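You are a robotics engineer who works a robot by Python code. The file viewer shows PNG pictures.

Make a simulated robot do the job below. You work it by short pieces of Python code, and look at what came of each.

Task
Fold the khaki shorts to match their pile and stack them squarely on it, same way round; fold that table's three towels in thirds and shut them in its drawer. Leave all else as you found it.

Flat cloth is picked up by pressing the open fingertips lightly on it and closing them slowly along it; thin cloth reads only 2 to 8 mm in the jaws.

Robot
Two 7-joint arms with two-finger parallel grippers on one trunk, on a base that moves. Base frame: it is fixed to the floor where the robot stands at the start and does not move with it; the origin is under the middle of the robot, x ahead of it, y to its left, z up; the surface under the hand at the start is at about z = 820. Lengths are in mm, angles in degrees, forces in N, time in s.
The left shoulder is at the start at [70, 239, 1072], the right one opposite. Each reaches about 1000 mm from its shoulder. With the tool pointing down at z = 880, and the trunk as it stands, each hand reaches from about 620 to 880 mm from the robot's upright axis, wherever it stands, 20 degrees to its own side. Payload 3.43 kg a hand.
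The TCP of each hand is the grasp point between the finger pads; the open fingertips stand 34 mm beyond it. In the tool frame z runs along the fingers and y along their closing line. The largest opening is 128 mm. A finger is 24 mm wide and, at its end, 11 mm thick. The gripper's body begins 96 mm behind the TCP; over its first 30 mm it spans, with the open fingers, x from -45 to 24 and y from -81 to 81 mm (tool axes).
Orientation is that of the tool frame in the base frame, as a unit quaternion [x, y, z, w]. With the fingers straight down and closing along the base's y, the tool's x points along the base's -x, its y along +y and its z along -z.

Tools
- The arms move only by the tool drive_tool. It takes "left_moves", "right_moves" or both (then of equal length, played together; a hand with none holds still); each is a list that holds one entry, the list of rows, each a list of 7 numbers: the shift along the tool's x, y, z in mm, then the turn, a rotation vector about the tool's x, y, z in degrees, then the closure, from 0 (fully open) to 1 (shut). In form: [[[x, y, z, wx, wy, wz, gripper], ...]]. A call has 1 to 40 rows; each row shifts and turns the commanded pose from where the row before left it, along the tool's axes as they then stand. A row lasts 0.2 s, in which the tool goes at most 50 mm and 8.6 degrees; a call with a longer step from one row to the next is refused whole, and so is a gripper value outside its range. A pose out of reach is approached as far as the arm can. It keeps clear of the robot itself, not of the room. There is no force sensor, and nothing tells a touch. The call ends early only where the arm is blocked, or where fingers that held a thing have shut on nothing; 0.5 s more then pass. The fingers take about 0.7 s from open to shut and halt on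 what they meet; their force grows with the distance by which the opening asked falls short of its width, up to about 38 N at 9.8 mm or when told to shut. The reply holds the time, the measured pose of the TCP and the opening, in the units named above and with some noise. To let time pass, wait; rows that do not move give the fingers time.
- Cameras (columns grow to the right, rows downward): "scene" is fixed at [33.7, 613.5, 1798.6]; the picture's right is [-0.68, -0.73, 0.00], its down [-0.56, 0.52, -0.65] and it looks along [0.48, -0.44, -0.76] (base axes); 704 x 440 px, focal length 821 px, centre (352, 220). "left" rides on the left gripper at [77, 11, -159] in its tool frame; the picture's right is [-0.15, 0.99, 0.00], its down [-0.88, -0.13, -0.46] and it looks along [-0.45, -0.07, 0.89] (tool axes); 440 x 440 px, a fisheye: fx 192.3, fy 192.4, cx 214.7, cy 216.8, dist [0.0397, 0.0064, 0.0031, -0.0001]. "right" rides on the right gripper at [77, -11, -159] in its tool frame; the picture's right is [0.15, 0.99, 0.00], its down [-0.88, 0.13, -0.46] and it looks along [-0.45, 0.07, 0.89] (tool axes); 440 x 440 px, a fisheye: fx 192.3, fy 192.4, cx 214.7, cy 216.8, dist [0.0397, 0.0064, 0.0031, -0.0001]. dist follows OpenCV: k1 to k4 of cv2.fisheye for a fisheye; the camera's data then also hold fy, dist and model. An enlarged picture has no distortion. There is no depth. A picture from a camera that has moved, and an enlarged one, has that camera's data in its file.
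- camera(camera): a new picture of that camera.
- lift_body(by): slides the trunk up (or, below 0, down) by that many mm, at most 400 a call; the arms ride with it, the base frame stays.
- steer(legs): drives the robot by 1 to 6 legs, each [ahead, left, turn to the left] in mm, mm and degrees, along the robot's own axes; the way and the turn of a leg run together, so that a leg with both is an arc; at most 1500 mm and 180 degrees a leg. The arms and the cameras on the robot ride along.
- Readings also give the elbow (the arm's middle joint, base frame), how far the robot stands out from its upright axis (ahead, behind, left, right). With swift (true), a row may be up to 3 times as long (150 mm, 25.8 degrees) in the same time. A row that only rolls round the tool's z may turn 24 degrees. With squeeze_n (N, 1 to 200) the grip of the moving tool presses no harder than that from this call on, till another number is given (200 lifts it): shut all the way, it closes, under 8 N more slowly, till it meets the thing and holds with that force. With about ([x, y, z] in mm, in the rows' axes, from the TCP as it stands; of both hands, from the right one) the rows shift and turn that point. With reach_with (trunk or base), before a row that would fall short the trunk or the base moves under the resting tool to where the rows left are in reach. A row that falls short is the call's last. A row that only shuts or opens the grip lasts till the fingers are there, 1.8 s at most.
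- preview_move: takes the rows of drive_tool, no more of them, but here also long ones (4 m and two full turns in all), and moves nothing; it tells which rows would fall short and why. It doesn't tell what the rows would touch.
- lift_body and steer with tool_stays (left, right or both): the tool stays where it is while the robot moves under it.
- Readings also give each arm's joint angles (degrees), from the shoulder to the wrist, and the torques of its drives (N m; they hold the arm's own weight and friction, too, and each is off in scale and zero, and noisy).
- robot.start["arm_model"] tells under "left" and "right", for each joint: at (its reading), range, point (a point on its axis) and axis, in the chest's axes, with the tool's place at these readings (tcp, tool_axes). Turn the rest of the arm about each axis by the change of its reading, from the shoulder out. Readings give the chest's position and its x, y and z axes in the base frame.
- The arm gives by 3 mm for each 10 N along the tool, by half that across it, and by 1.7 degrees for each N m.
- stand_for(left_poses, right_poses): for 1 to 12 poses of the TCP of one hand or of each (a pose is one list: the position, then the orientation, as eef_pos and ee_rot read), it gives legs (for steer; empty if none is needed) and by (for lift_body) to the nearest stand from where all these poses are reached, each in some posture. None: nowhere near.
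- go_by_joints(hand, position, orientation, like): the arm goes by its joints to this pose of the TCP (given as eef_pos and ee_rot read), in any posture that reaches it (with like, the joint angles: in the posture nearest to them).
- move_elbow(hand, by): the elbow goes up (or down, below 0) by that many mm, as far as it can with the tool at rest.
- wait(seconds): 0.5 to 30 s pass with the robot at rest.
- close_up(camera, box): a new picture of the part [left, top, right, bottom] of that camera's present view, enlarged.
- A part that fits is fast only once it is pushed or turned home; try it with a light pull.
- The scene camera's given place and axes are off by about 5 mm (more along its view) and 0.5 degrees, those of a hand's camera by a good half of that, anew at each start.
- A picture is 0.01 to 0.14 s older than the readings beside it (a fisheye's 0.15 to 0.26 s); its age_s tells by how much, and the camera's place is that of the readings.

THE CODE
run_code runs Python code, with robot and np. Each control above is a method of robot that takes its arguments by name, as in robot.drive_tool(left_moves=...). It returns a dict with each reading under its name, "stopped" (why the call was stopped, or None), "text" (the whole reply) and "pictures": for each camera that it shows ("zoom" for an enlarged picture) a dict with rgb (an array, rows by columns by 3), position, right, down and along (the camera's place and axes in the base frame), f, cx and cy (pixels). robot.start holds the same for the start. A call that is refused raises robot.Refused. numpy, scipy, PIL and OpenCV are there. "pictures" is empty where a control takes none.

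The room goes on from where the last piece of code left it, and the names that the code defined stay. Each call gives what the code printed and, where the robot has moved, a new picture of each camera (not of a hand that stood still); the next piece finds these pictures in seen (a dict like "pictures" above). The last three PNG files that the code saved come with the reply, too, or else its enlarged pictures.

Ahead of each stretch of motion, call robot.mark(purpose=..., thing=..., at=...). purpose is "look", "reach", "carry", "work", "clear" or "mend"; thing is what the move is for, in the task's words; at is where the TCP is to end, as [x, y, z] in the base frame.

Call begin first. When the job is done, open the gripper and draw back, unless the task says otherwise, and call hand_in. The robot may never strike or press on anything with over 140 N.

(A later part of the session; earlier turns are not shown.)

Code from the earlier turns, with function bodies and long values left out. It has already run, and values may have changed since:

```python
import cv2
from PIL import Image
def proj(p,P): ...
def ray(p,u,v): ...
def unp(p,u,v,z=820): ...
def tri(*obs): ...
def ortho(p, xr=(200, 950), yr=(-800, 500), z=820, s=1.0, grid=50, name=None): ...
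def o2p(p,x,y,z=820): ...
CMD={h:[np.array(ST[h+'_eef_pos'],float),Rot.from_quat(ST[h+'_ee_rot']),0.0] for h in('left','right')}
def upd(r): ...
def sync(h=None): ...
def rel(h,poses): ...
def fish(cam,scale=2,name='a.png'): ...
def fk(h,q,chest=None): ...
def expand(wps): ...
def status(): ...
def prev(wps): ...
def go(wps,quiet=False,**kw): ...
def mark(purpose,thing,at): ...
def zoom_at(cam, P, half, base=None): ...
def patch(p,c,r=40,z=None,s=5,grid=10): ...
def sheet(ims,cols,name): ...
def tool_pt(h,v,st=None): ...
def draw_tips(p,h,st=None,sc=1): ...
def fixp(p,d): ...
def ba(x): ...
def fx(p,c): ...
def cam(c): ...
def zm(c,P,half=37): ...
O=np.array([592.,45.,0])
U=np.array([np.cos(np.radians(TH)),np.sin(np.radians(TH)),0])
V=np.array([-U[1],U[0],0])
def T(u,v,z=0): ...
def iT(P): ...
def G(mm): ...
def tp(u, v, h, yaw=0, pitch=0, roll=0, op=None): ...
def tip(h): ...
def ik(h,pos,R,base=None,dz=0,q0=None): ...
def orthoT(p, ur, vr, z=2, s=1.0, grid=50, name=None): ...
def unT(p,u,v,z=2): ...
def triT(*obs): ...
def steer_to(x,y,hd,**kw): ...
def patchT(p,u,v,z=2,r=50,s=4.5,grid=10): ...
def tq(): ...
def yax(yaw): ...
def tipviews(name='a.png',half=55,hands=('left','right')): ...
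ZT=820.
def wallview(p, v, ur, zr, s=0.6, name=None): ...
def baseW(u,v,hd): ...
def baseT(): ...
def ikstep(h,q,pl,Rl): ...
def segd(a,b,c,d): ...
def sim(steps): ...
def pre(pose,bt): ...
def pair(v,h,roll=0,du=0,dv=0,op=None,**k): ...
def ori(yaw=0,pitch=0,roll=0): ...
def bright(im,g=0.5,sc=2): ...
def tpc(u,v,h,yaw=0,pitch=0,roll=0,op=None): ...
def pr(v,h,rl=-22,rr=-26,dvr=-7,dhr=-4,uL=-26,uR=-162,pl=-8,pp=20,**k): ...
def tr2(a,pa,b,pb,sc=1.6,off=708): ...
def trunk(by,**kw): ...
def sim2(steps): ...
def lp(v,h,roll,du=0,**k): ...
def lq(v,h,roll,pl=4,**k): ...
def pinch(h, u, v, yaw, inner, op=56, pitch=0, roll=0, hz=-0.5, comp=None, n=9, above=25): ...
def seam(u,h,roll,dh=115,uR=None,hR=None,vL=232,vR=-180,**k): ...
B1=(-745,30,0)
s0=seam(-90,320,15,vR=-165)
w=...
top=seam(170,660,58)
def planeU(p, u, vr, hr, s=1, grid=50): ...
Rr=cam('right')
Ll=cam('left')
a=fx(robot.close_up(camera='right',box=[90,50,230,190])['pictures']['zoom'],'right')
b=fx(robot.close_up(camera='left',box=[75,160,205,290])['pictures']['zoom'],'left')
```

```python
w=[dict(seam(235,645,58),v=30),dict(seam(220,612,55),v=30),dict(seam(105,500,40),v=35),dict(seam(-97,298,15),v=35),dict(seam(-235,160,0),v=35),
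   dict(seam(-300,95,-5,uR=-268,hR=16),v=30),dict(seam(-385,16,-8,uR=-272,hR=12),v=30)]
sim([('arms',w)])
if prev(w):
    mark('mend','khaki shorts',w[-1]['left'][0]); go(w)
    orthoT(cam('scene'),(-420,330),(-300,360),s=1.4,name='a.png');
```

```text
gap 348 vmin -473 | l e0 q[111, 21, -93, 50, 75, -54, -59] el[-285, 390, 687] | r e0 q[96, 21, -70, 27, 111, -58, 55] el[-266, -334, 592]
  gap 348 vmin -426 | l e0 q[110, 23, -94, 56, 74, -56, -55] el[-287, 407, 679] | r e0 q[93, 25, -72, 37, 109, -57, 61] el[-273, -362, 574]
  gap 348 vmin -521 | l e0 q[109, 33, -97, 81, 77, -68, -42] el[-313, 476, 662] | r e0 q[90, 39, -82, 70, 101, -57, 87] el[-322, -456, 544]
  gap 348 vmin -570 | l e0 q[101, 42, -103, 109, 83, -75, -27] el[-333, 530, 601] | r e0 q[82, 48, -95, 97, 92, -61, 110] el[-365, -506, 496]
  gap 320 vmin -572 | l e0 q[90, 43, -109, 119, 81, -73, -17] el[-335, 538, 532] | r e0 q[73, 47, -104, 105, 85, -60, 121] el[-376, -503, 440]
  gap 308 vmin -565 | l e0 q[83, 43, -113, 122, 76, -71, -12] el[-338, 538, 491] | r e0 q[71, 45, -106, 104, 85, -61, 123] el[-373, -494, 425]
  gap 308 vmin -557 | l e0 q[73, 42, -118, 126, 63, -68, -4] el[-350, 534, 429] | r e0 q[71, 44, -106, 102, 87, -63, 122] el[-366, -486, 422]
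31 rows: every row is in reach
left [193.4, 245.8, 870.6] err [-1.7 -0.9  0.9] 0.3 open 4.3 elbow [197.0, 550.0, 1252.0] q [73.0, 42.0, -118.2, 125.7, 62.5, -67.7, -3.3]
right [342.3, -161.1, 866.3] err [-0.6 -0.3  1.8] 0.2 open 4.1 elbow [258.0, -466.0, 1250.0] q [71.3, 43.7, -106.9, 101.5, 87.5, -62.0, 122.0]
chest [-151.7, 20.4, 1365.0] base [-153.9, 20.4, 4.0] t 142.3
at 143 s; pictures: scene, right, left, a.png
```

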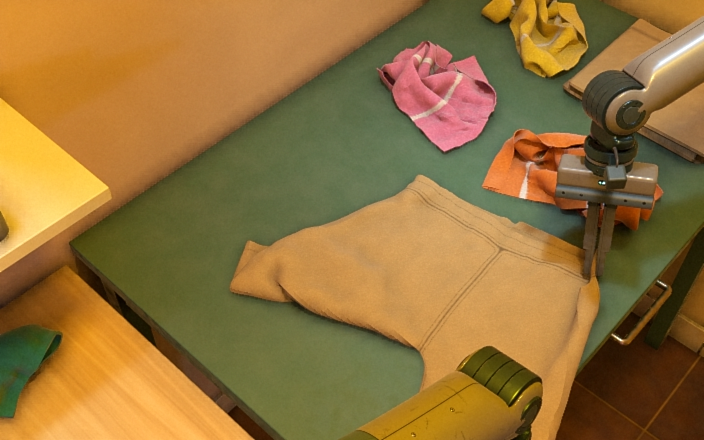

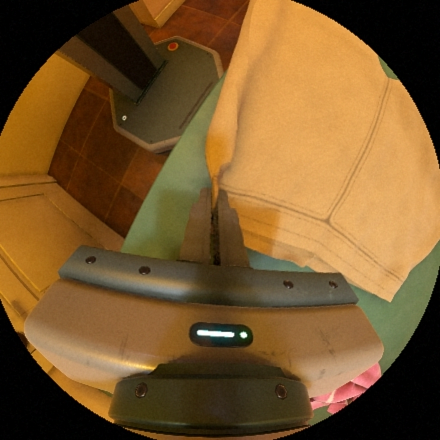

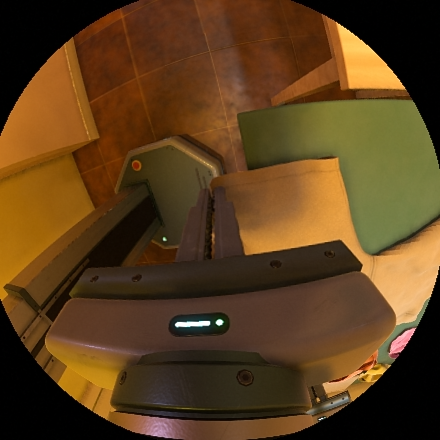

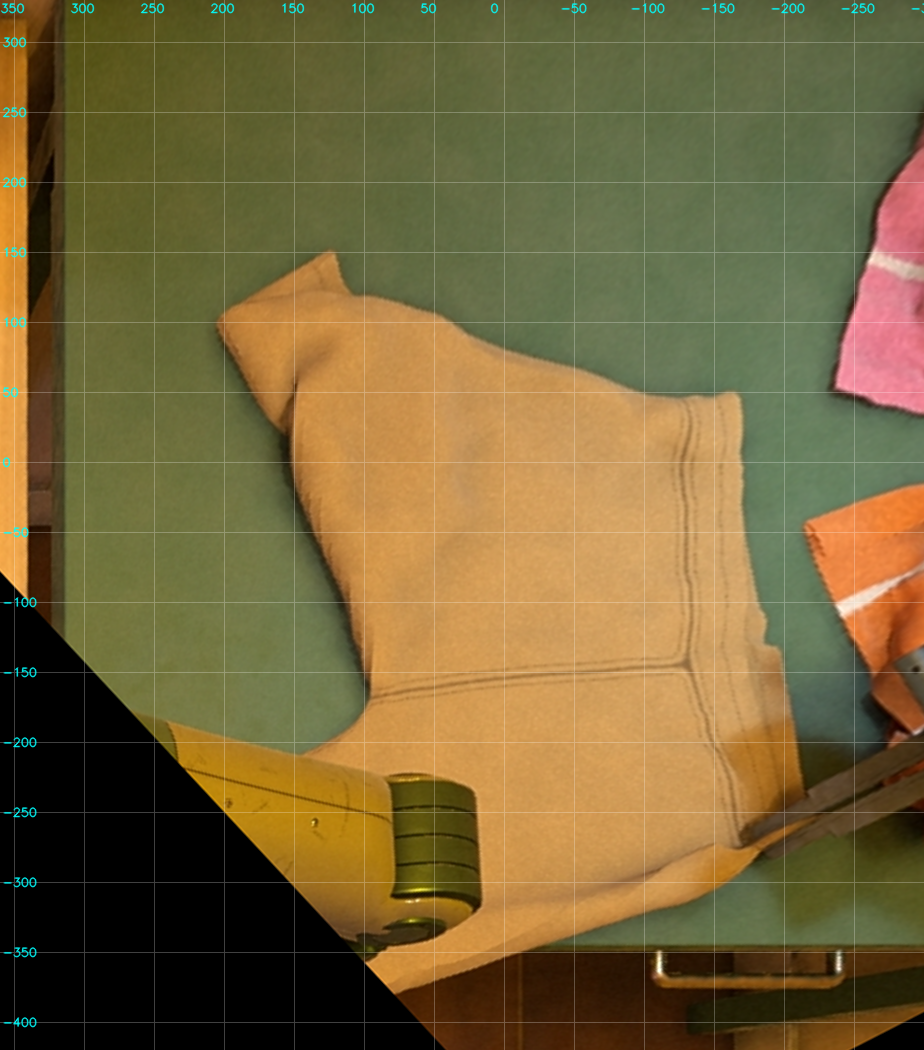

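```python
a=zm('left',tool_pt('left',(0,0,34)),55); b=zm('right',tool_pt('right',(0,0,34)),60); c=zm('right',T(-370,120,10),60); d=zm('left',T(-280,240,5),60)
sheet([bright(x['rgb'],0.9,1.3) for x in(a,d,b,c)],2,'a.png')
orthoT(cam('left'),(-480,-100),(0,330),s=2,name='b.png');
```

```text
at 143 s; pictures: a.png, b.png
```

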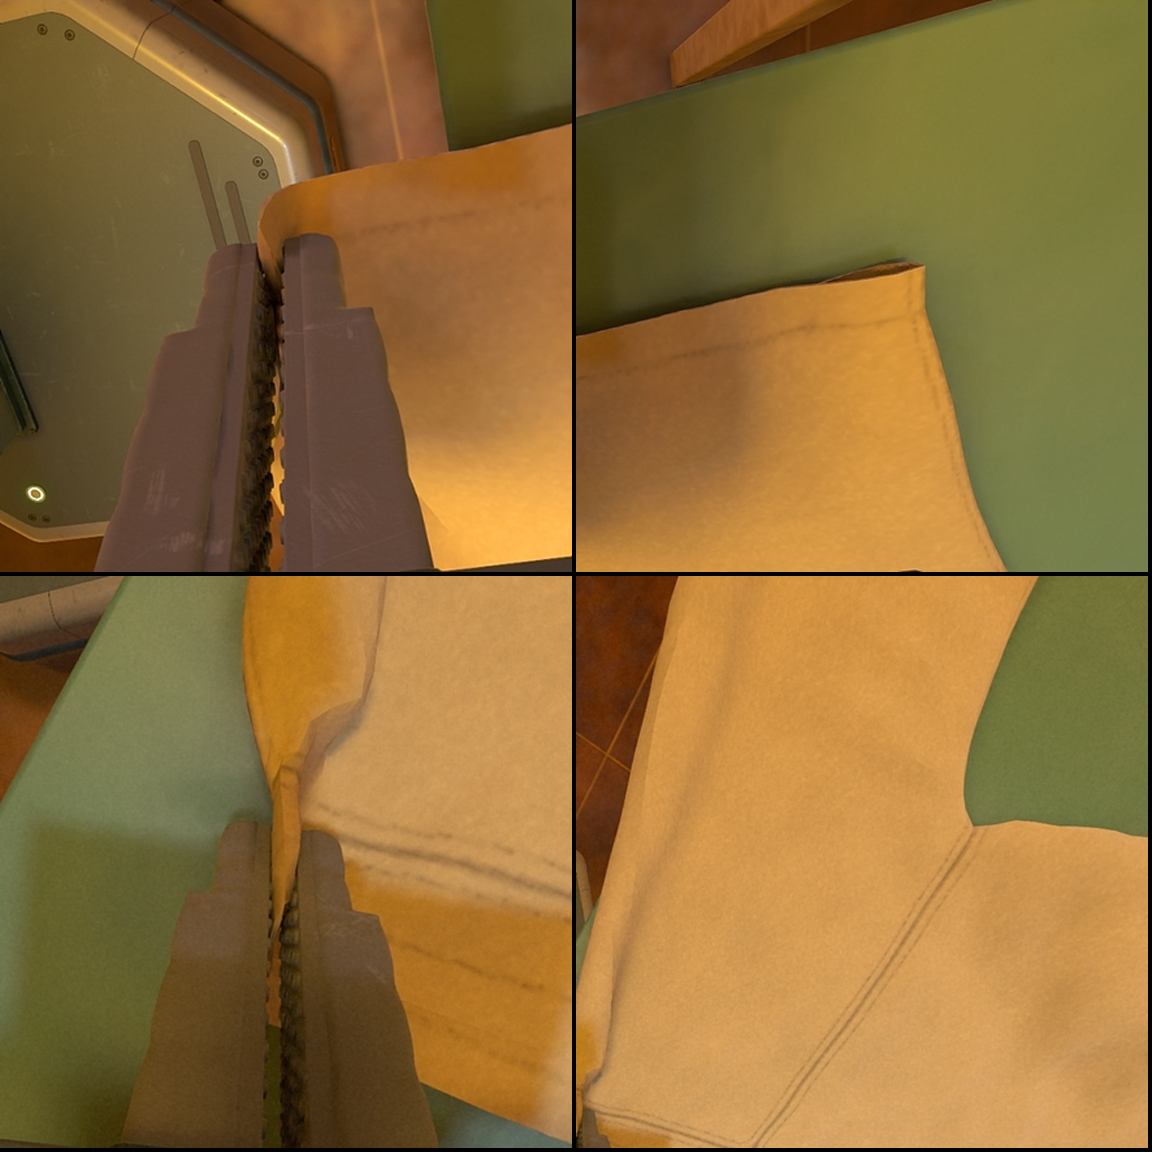

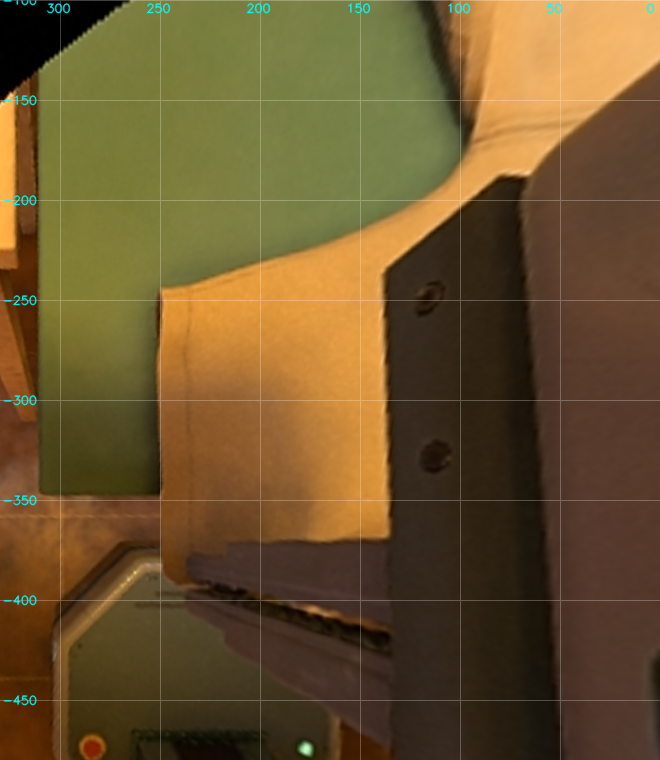

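```python
w=[{'left':tpc(-392,232,20,-95,0,-8,40),'right':tpc(-280,-180,18,-65,-15,-8,40),'n':3},
   {'left':tpc(-420,260,70,-85,8,5,56),'right':tpc(-290,-185,70,-55,-8,0,56),'v':25}]
if prev(w):
    mark('mend','khaki shorts',w[-1]['left'][0]); go(w)
    a=zm('left',T(-340,230,-20),70); b=zm('right',T(-320,-60,0),90)
    sheet([bright(x['rgb'],0.8,1.6) for x in(a,b)],2,'a.png')
    orthoT(cam('scene'),(-420,230),(-300,360),s=1.4,name='b.png');
```

```text
6 rows: every row is in reach
left [150.2, 275.9, 923.1] err [ 0.6 -0.3 -0.4] 0.5 open 56.3 elbow [105.0, 625.0, 1264.0] q [69.6, 57.8, -116.8, 144.2, 40.1, -68.5, 11.9]
right [317.9, -163.7, 924.8] err [-2.2  1.7  1.1] 0.2 open 56.3 elbow [248.9, -491.0, 1288.0] q [77.4, 47.9, -109.0, 118.5, 74.2, -64.9, 127.9]
chest [-152.1, 20.4, 1365.1] base [-153.9, 20.4, 4.0] t 145.1
at 146 s; pictures: scene, right, left, a.png, b.png
```

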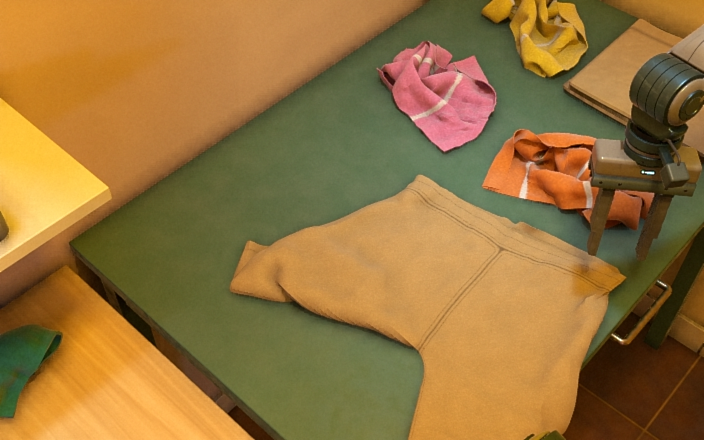

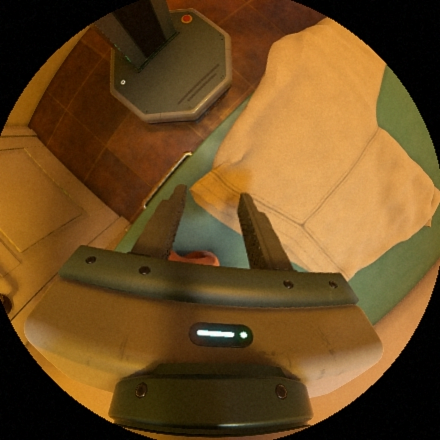

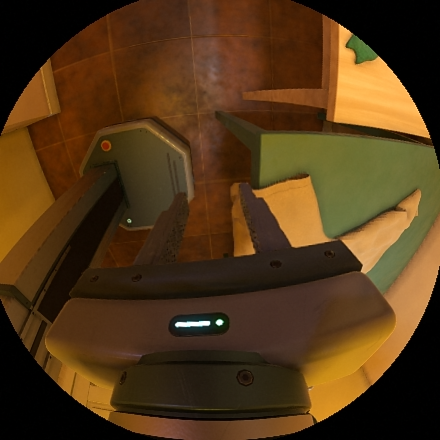

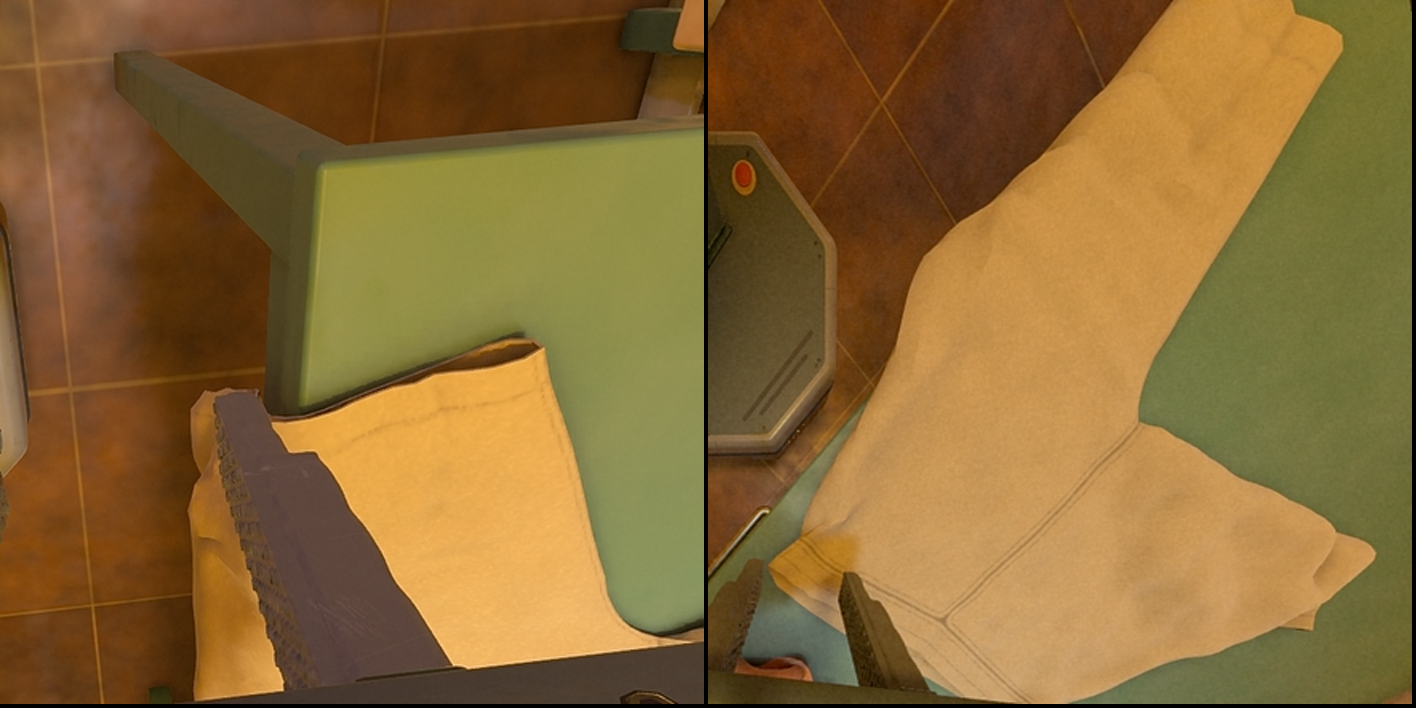

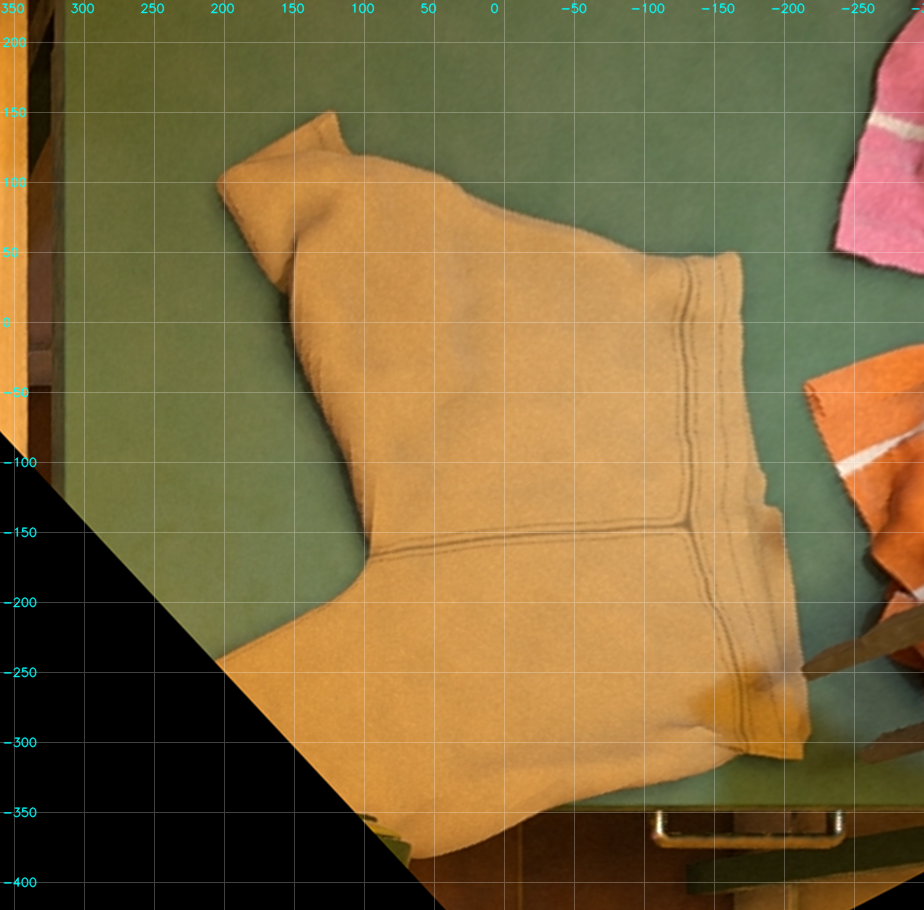

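```python
a=zm('left',T(-370,220,-5),40); b=zm('right',T(-370,200,0),37); c=zm('scene',T(90,150,5),45); d=zm('left',T(90,160,5),37)
sheet([bright(x['rgb'],0.8,1.5) for x in(a,b,d)],3,'a.png')
sheet([patchT(a,-370,220,z=0,r=70,s=4),patchT(b,-370,220,z=0,r=70,s=4)],2,'b.png')
Image.fromarray(bright(c['rgb'],0.9,1.6)).save('c.png')
```

```text
at 146 s; pictures: a.png, b.png, c.png
```

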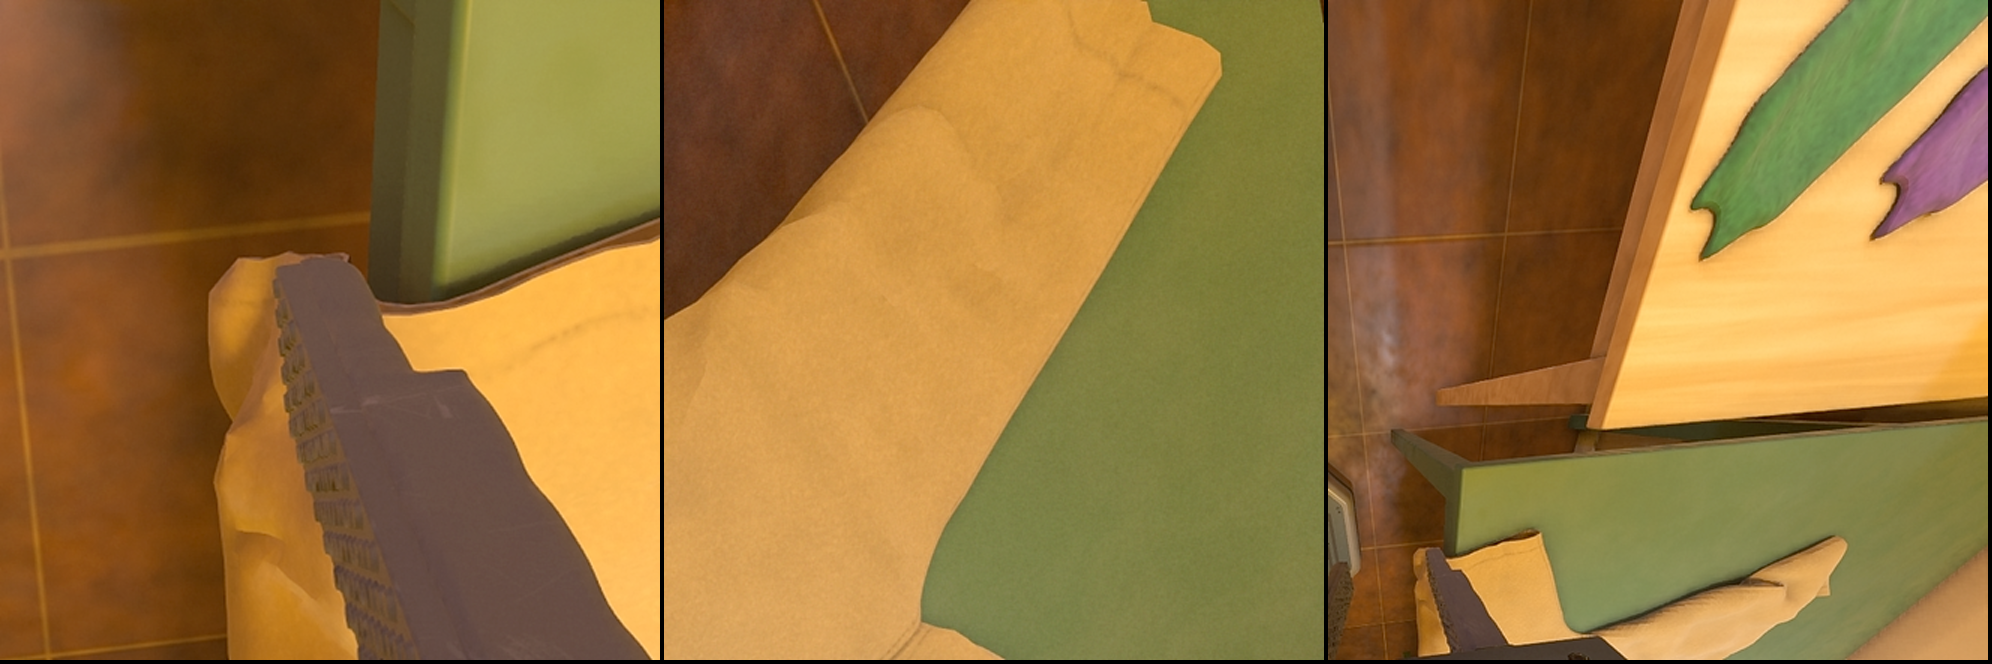

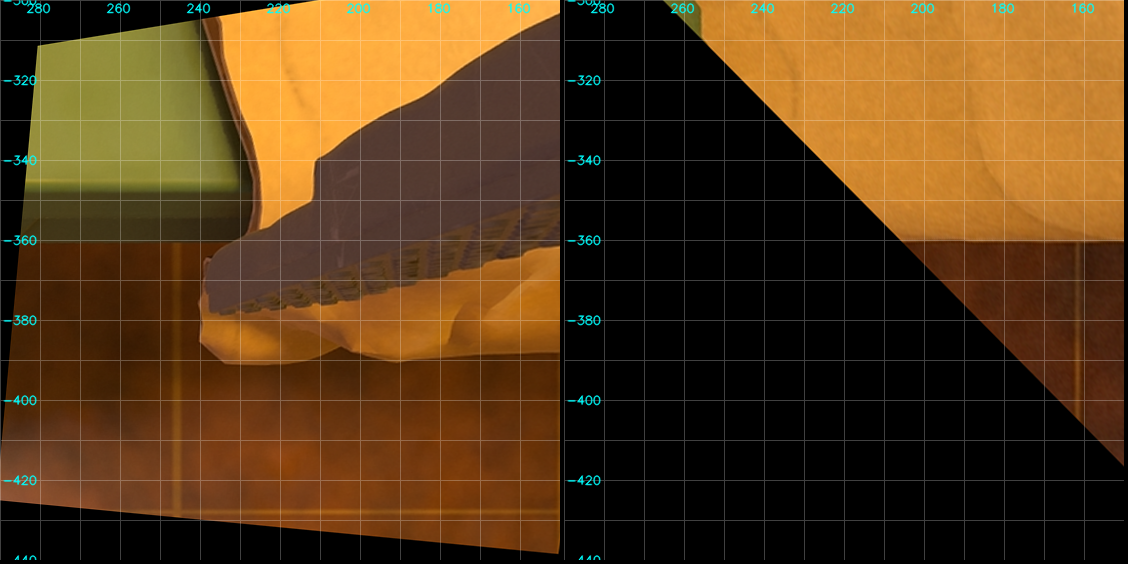

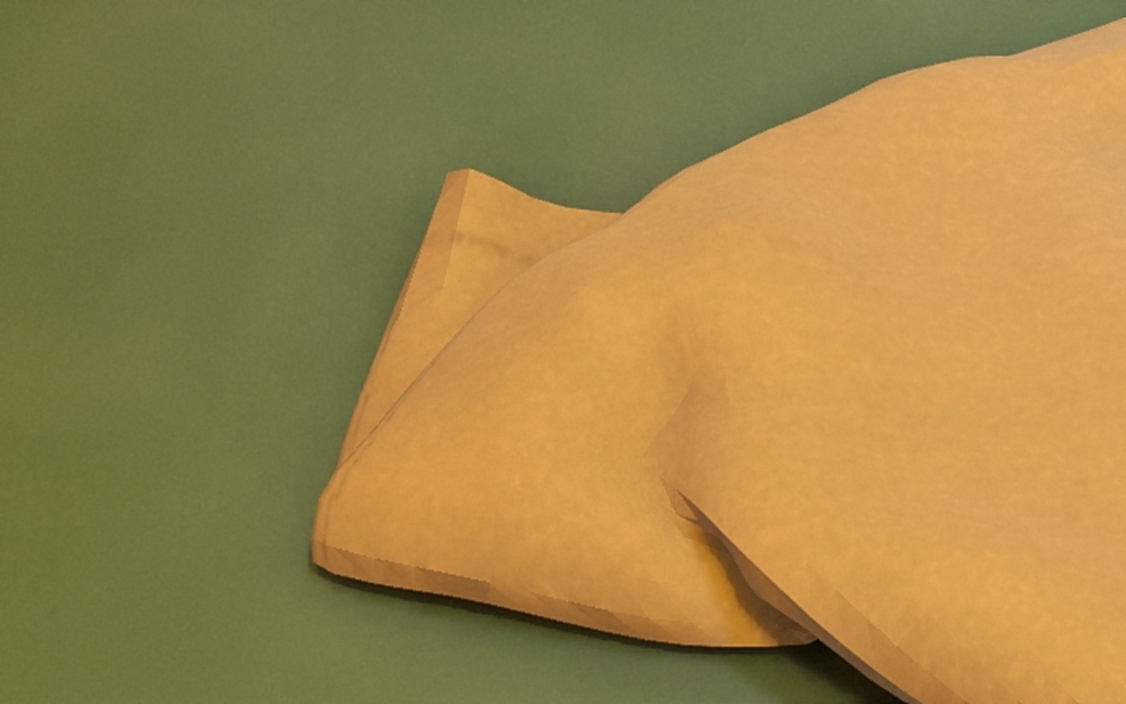

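```python
def shift(pose,dz): return (pose[0]+np.array([0,0,dz]),pose[1],pose[2])
B2=(-620,20,0)
pl=tp(130,120,70,-120,-22,0,48); prr=tp(35,-150,70,-80,0,0,48)
w=[{'left':shift(pre(pl,B2),130),'right':shift(pre(prr,B2),130)}]
sim([('arms',w),('trunk',-130),('base',B2),('arms',[{'left':tp(138,127,0,-120,-22),'right':tp(40,-150,0,-80)},{'left':tpc(150,190,110,-30,20,0),'right':tpc(50,-160,50,-80,0,10)},{'left':tpc(195,255,40,60,25,-20),'right':tpc(78,-160,25,-80,0,15)}])])
if prev(w):
    mark('reach','khaki shorts',pl[0]); go(w,quiet=True); trunk(-130); steer_to(*baseW(*B2))
    a=zm('left',T(135,130,3),45); b=zm('right',T(35,-155,3),45)
    sheet([patchT(a,130,130,z=4,r=50,s=5),patchT(b,30,-150,z=4,r=50,s=5)],2,'a.png')
```

```text
gap 58 vmin -567 | l e0 q[93, 8, -111, 68, 82, -83, -58] el[-245, 296, 554] | r e0 q[90, 31, -101, 89, 90, -79, 138] el[-294, -405, 535]
trunk -130
base (-620, 20, 0) {'left': array([130. , 118. ,  74.5]), 'right': array([  35., -152.,   70.])}
  gap 61 vmin -475 | l e0 q[87, 7, -114, 62, 79, -78, -60] el[-121, 275, 378] | r e0 q[84, 29, -103, 85, 86, -74, 137] el[-162, -404, 366]
  gap 85 vmin -506 | l e0 q[90, 34, -97, 82, 84, -64, 21] el[-174, 466, 406] | r e0 q[88, 35, -103, 96, 79, -71, 144] el[-180, -441, 394]
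  gap 206 vmin -505 | l e0 q[79, 29, -95, 79, 51, -73, 124] el[-166, 435, 339] | r e0 q[86, 34, -103, 94, 73, -66, 145] el[-179, -438, 377]
11 rows: every row is in reach
left [706.8, 158.9, 922.3] err [0. 0. 0.] 0.0 open 47.3 elbow [446.0, 318.0, 1245.0] q [93.2, 7.6, -111.8, 67.6, 82.0, -82.7, -58.2]
right [634.7, -102.3, 925.8] err [0. 0. 0.] 0.0 open 47.3 elbow [453.0, -382.0, 1230.0] q [90.5, 31.0, -101.4, 90.5, 90.0, -78.9, 139.5]
chest [-25.4, 15.4, 1233.0] base [-29.0, 17.2, 4.3] t 153.8
at 154 s; pictures: scene, right, left, a.png
```

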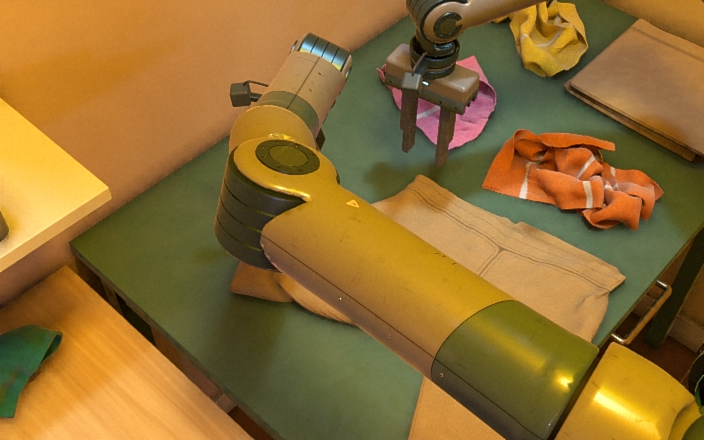

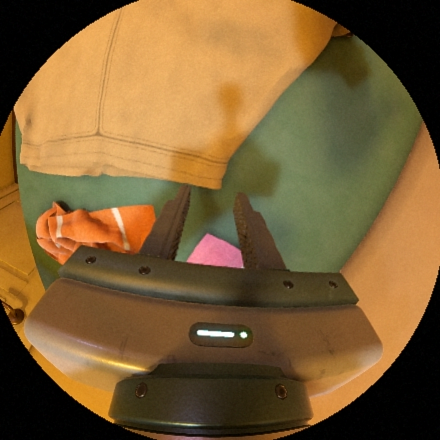

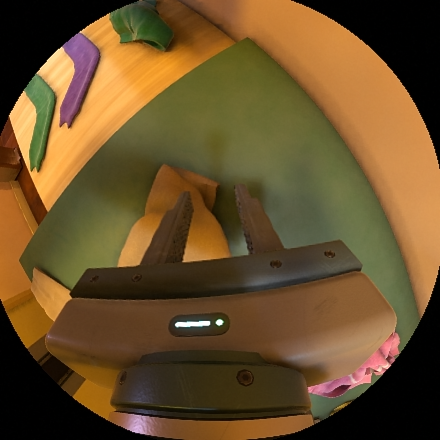

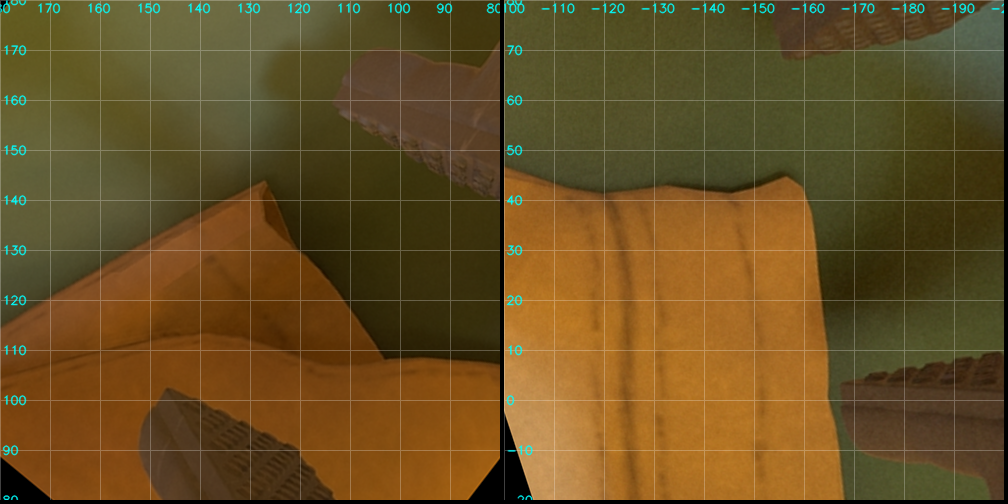

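```python
def merge(a,b):
    out=[]
    for x,y in zip(a,b):
        d=dict(x); d.update(y); out.append(d)
    return out
l1,l2=pinch('left',138,129,-110,-1,op=42,pitch=-20,hz=0); r1,r2=pinch('right',35,-146,-85,-1,op=46,hz=0)
w=merge(l1+l2,r1+r2)
if prev(w):
    mark('reach','khaki shorts',l1[-1]['left'][0]); go(w); tipviews('a.png',45)
```

```text
14 rows: every row is in reach
left [700.6, 176.6, 858.8] err [ 0.4 -1.   2.2] 0.2 open 2.0 elbow [445.0, 318.0, 1202.0] q [87.6, 7.6, -112.7, 62.7, 81.7, -80.4, -51.3]
right [621.1, -100.8, 857.4] err [1.7 0.2 2.9] 0.5 open 5.8 elbow [451.0, -382.0, 1191.0] q [84.9, 30.9, -103.4, 90.8, 84.9, -73.6, 146.1]
chest [-25.9, 15.5, 1232.6] base [-29.0, 17.2, 4.3] t 156.8
at 157 s; pictures: scene, right, left, a.png
```

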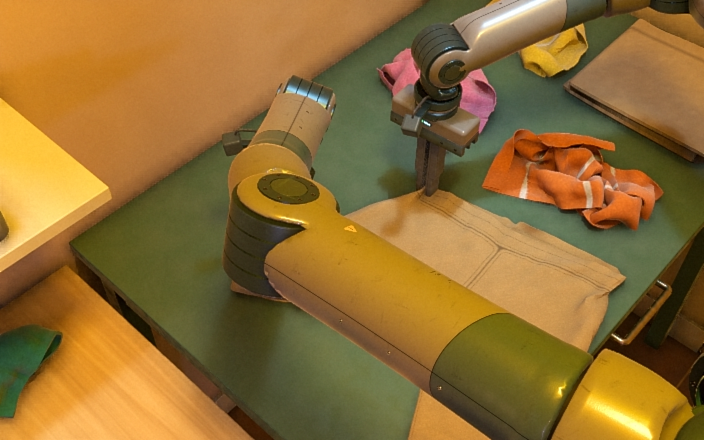

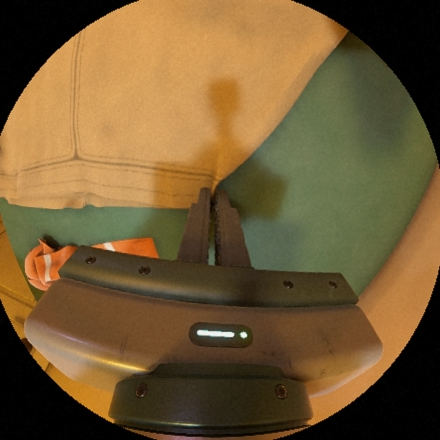

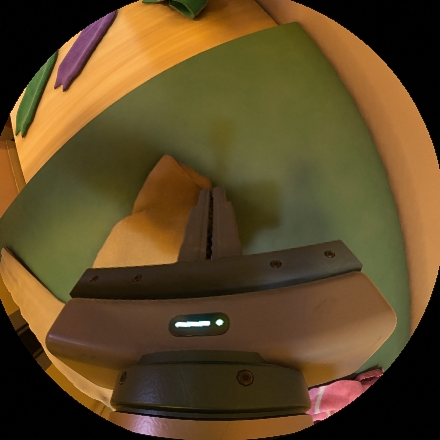

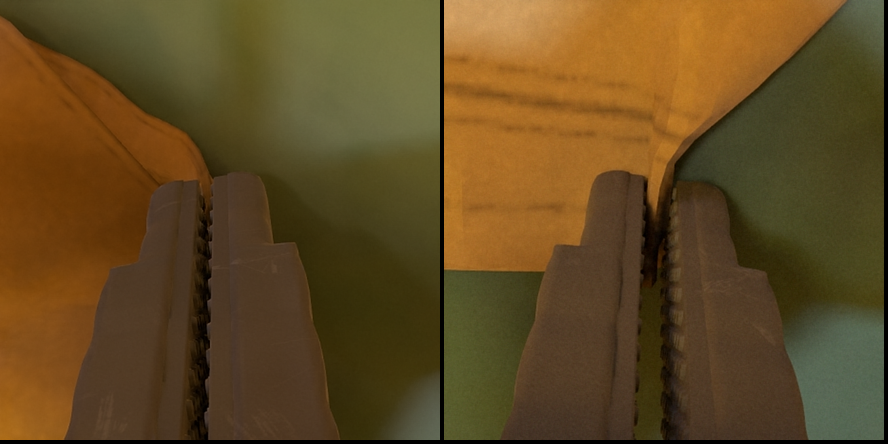

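```python
w=[{'left':tpc(122,145,50,-95,-15,0),'right':tpc(12,-148,25,-85,0,4),'v':20},
   {'left':tpc(95,200,140,-30,5,10),'right':tpc(-15,-150,75,-85,0,8),'v':35},
   {'left':tpc(45,250,215,55,12,-12),'right':tpc(-45,-152,125,-85,0,10),'v':35}]
sim([('arms',w)])
if prev(w):
    mark('mend','khaki shorts',w[-1]['left'][0]); go(w)
    a=zm('left',T(-60,230,110),110); b=zm('right',T(-50,200,110),70)
    sheet([bright(x['rgb'],0.8,1.6) for x in(a,b)],2,'a.png')
```

```text
gap 98 vmin -495 | l e0 q[90, 10, -108, 60, 89, -85, -44] el[-122, 300, 398] | r e0 q[87, 33, -103, 97, 82, -73, 151] el[-175, -430, 381]
  gap 139 vmin -520 | l e0 q[98, 28, -104, 86, 87, -80, 28] el[-160, 431, 457] | r e0 q[91, 37, -102, 108, 80, -76, 158] el[-189, -455, 410]
  gap 185 vmin -537 | l e0 q[104, 42, -100, 105, 84, -82, 120] el[-217, 518, 485] | r e0 q[96, 40, -101, 117, 81, -79, 163] el[-202, -472, 438]
23 rows: every row is in reach
left [608.2, 295.9, 1067.8] err [0.1 0.7 0.3] 0.5 open 2.0 elbow [331.0, 547.0, 1308.0] q [103.8, 42.2, -99.5, 105.5, 83.5, -82.0, 120.0]
right [553.0, -109.9, 978.6] err [0.  1.1 0.1] 0.4 open 2.9 elbow [423.0, -440.0, 1261.0] q [95.5, 39.7, -100.4, 116.6, 81.2, -79.1, 162.9]
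chest [-25.9, 16.5, 1232.4] base [-29.0, 17.2, 4.3] t 161.9
at 162 s; pictures: scene, right, left, a.png
```

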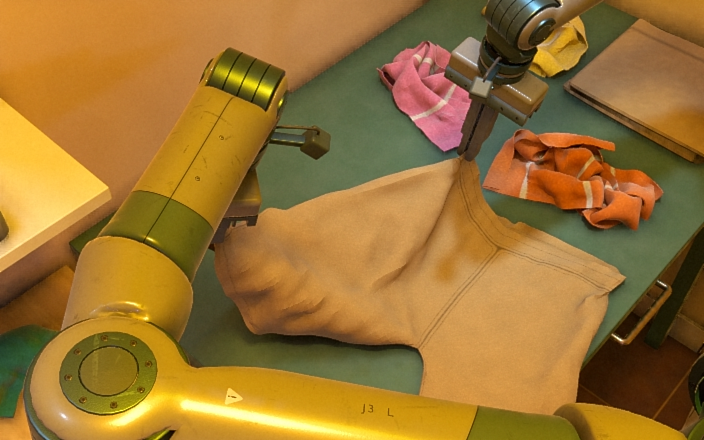

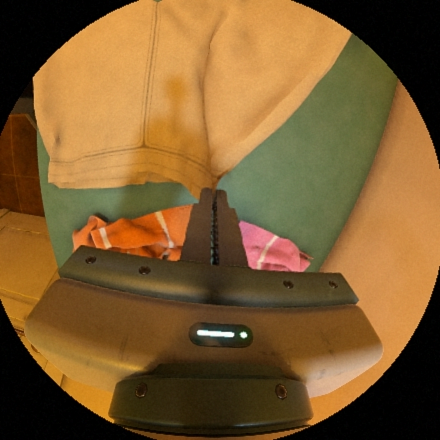

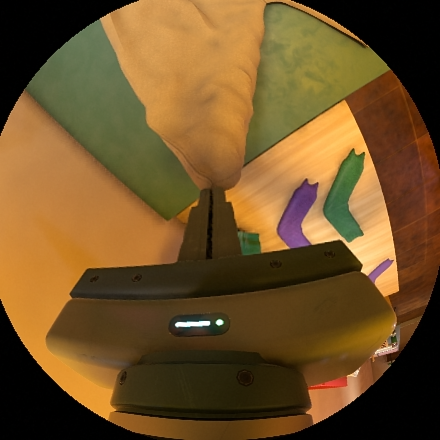

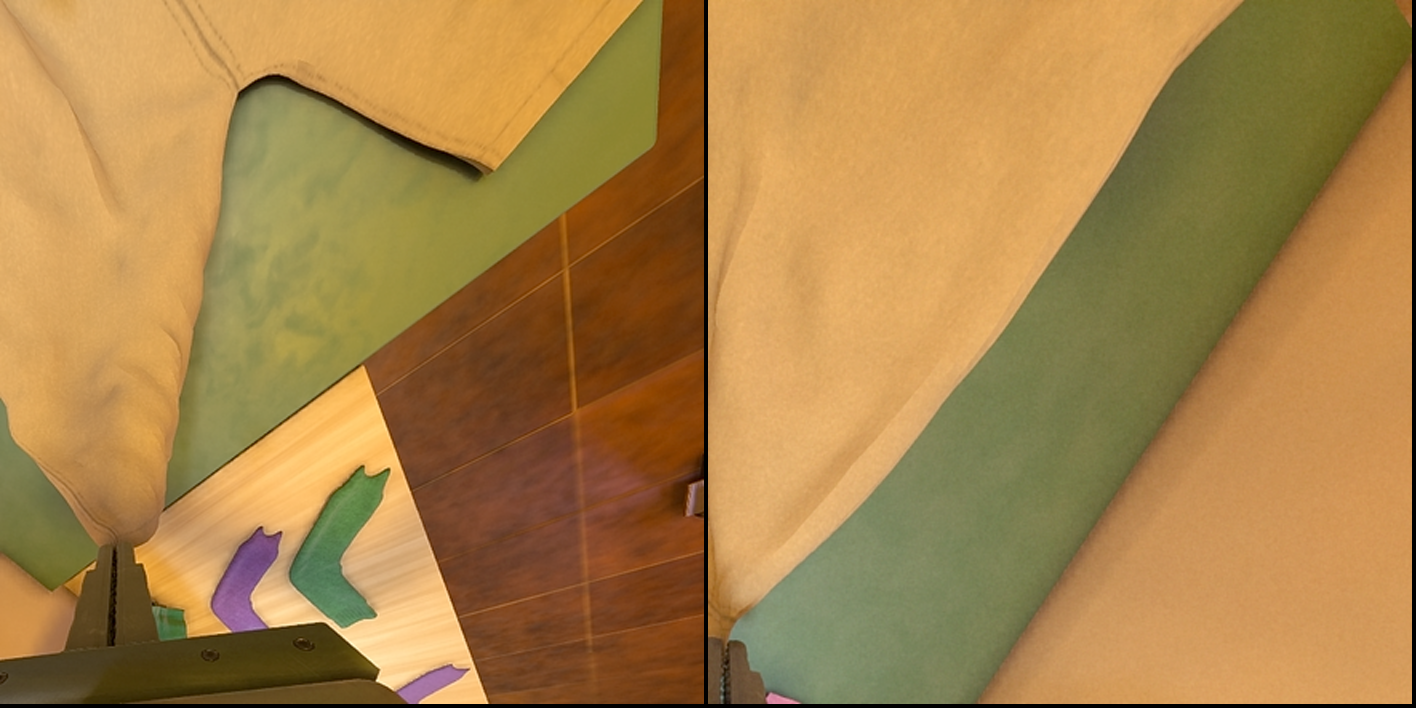

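```python
w=[{'left':tpc(132,258,190,55,12,-12),'right':tpc(45,-152,98,-85,0,10),'v':22}]
w2=[{'left':tpc(30,262,262,60,8,-8),'right':tpc(-25,-152,145,-80,0,6),'v':35},{'left':tpc(-85,262,298,65,4,0),'right':tpc(-88,-152,165,-72,0,0),'v':35}]
if prev(w+w2):
    mark('mend','khaki shorts',w[-1]['left'][0]); go(w)
    orthoT(cam('scene'),(-420,230),(-300,360),s=1.4,name='a.png');
```

```text
13 rows: every row is in reach
left [694.7, 309.5, 1043.1] err [ 0.4 -0.3  0.6] 0.3 open 2.0 elbow [365.0, 511.0, 1289.0] q [99.7, 35.9, -99.8, 86.8, 83.0, -78.1, 108.4]
right [643.1, -103.8, 951.5] err [0.4 0.3 0. ] 0.3 open 2.9 elbow [442.0, -406.0, 1243.0] q [92.5, 34.5, -100.9, 98.5, 81.5, -75.3, 150.6]
chest [-25.4, 16.4, 1232.9] base [-29.0, 17.2, 4.3] t 165.1
at 165 s; pictures: scene, right, left, a.png
```

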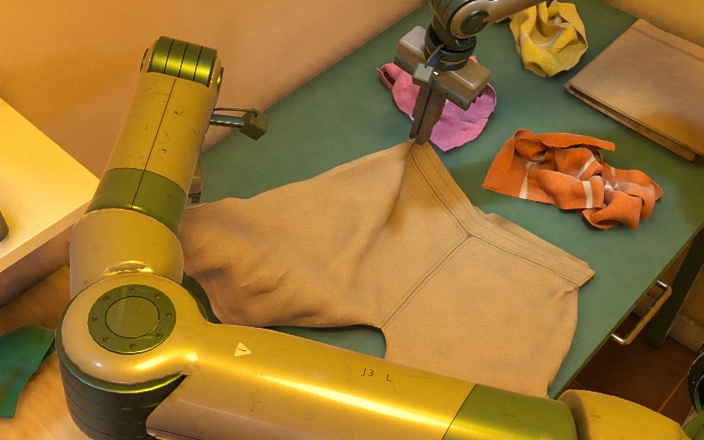

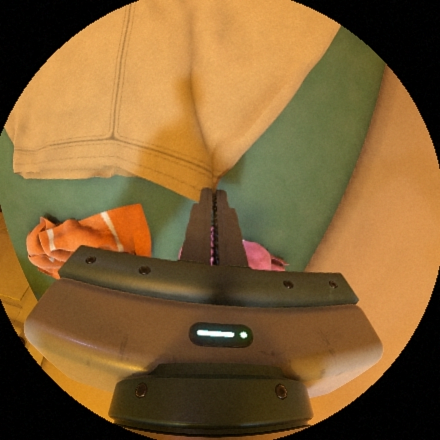

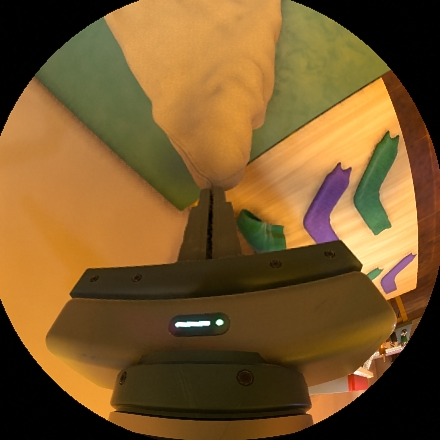

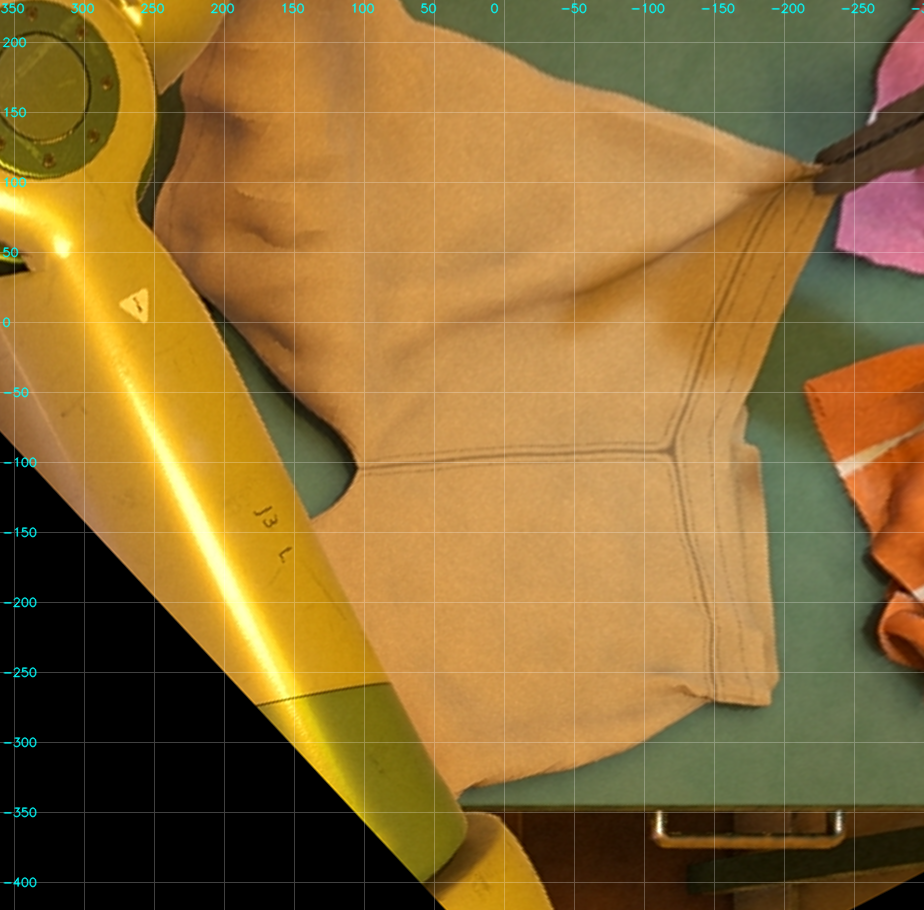

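```python
w2=[{'left':tpc(30,264,265,60,8,-8),'right':tpc(-25,-150,148,-76,0,6),'v':35},{'left':tpc(-92,268,300,65,4,0),'right':tpc(-92,-148,168,-62,0,0),'v':35}]
if prev(w2):
    mark('work','khaki shorts',w2[-1]['left'][0]); go(w2)
    a=zm('left',T(-100,260,100),90); b=zm('right',T(-100,200,110),70)
    sheet([bright(x['rgb'],0.8,1.6) for x in(a,b)],2,'a.png')
```

```text
8 rows: every row is in reach
left [479.7, 303.0, 1154.4] err [0.8 0.1 0.5] 0.2 open 2.0 elbow [290.0, 572.0, 1355.0] q [113.0, 47.1, -94.7, 114.5, 106.0, -97.2, 132.4]
right [512.6, -109.3, 1022.3] err [1.  0.3 0.3] 0.2 open 2.9 elbow [423.0, -436.0, 1286.0] q [99.2, 39.0, -97.6, 116.5, 95.3, -85.2, 138.7]
chest [-26.4, 16.3, 1233.4] base [-29.0, 17.2, 4.3] t 167.4
at 168 s; pictures: scene, right, left, a.png
```

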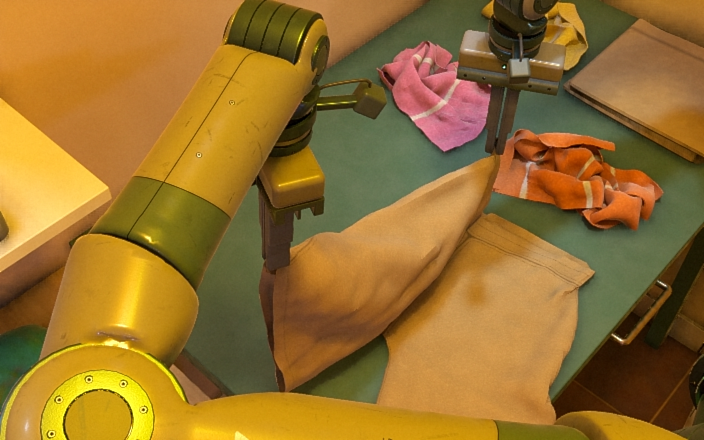

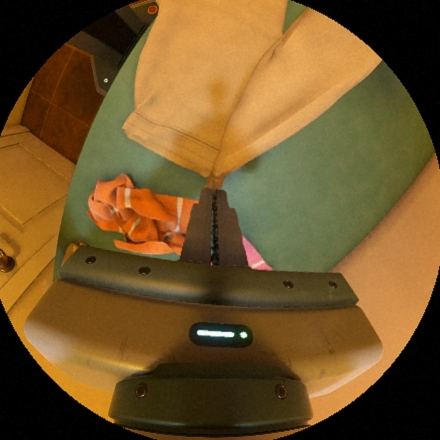

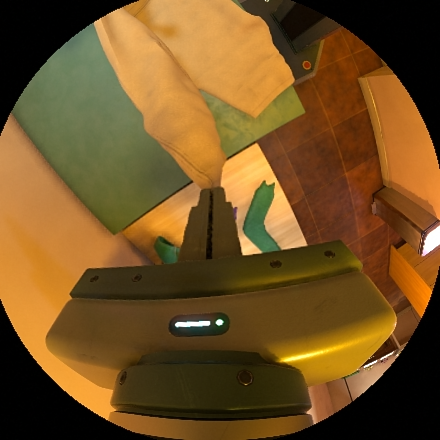

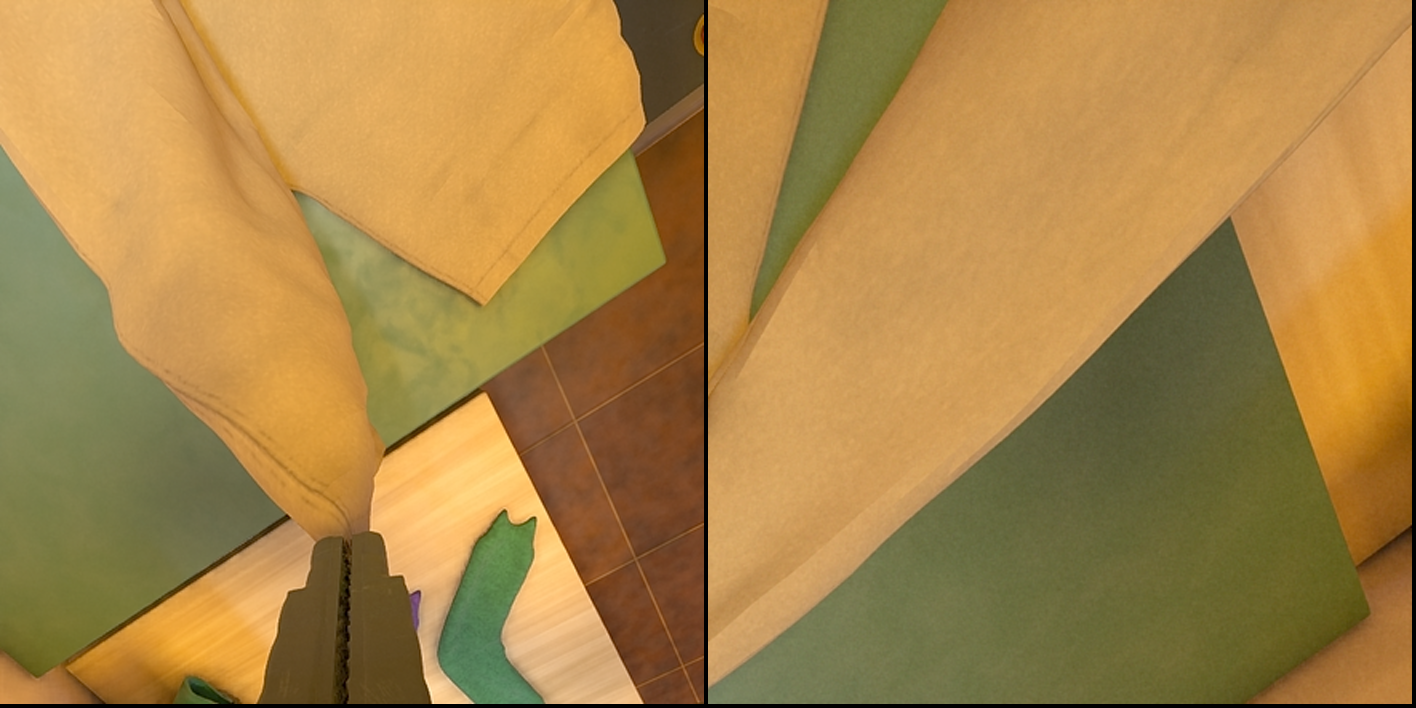

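```python
mark('work','khaki shorts',CMD['left'][0])
steer_to(*baseW(-790,20,0),tool_stays='both')
sheet([orthoT(cam('left'),(-420,-40),(50,330),s=1.8),orthoT(cam('right'),(-420,-40),(-230,100),s=1.8)],2,'a.png')
orthoT(cam('scene'),(-420,130),(-300,360),s=1.4,name='b.png');
```

```text
left [481.5, 302.7, 1153.7] err [0. 0. 0.] 0.0 open 2.0 elbow [195.0, 481.0, 1346.0] q [108.0, 33.1, -96.1, 78.4, 99.9, -97.9, 109.9]
right [513.5, -109.1, 1021.0] err [0. 0. 0.] 0.0 open 2.9 elbow [293.0, -370.0, 1278.0] q [97.2, 27.6, -98.0, 80.1, 96.7, -86.5, 113.8]
chest [-192.5, 4.0, 1232.6] base [-196.8, 1.8, 4.2] t 172.1
at 172 s; pictures: scene, a.png, b.png
```

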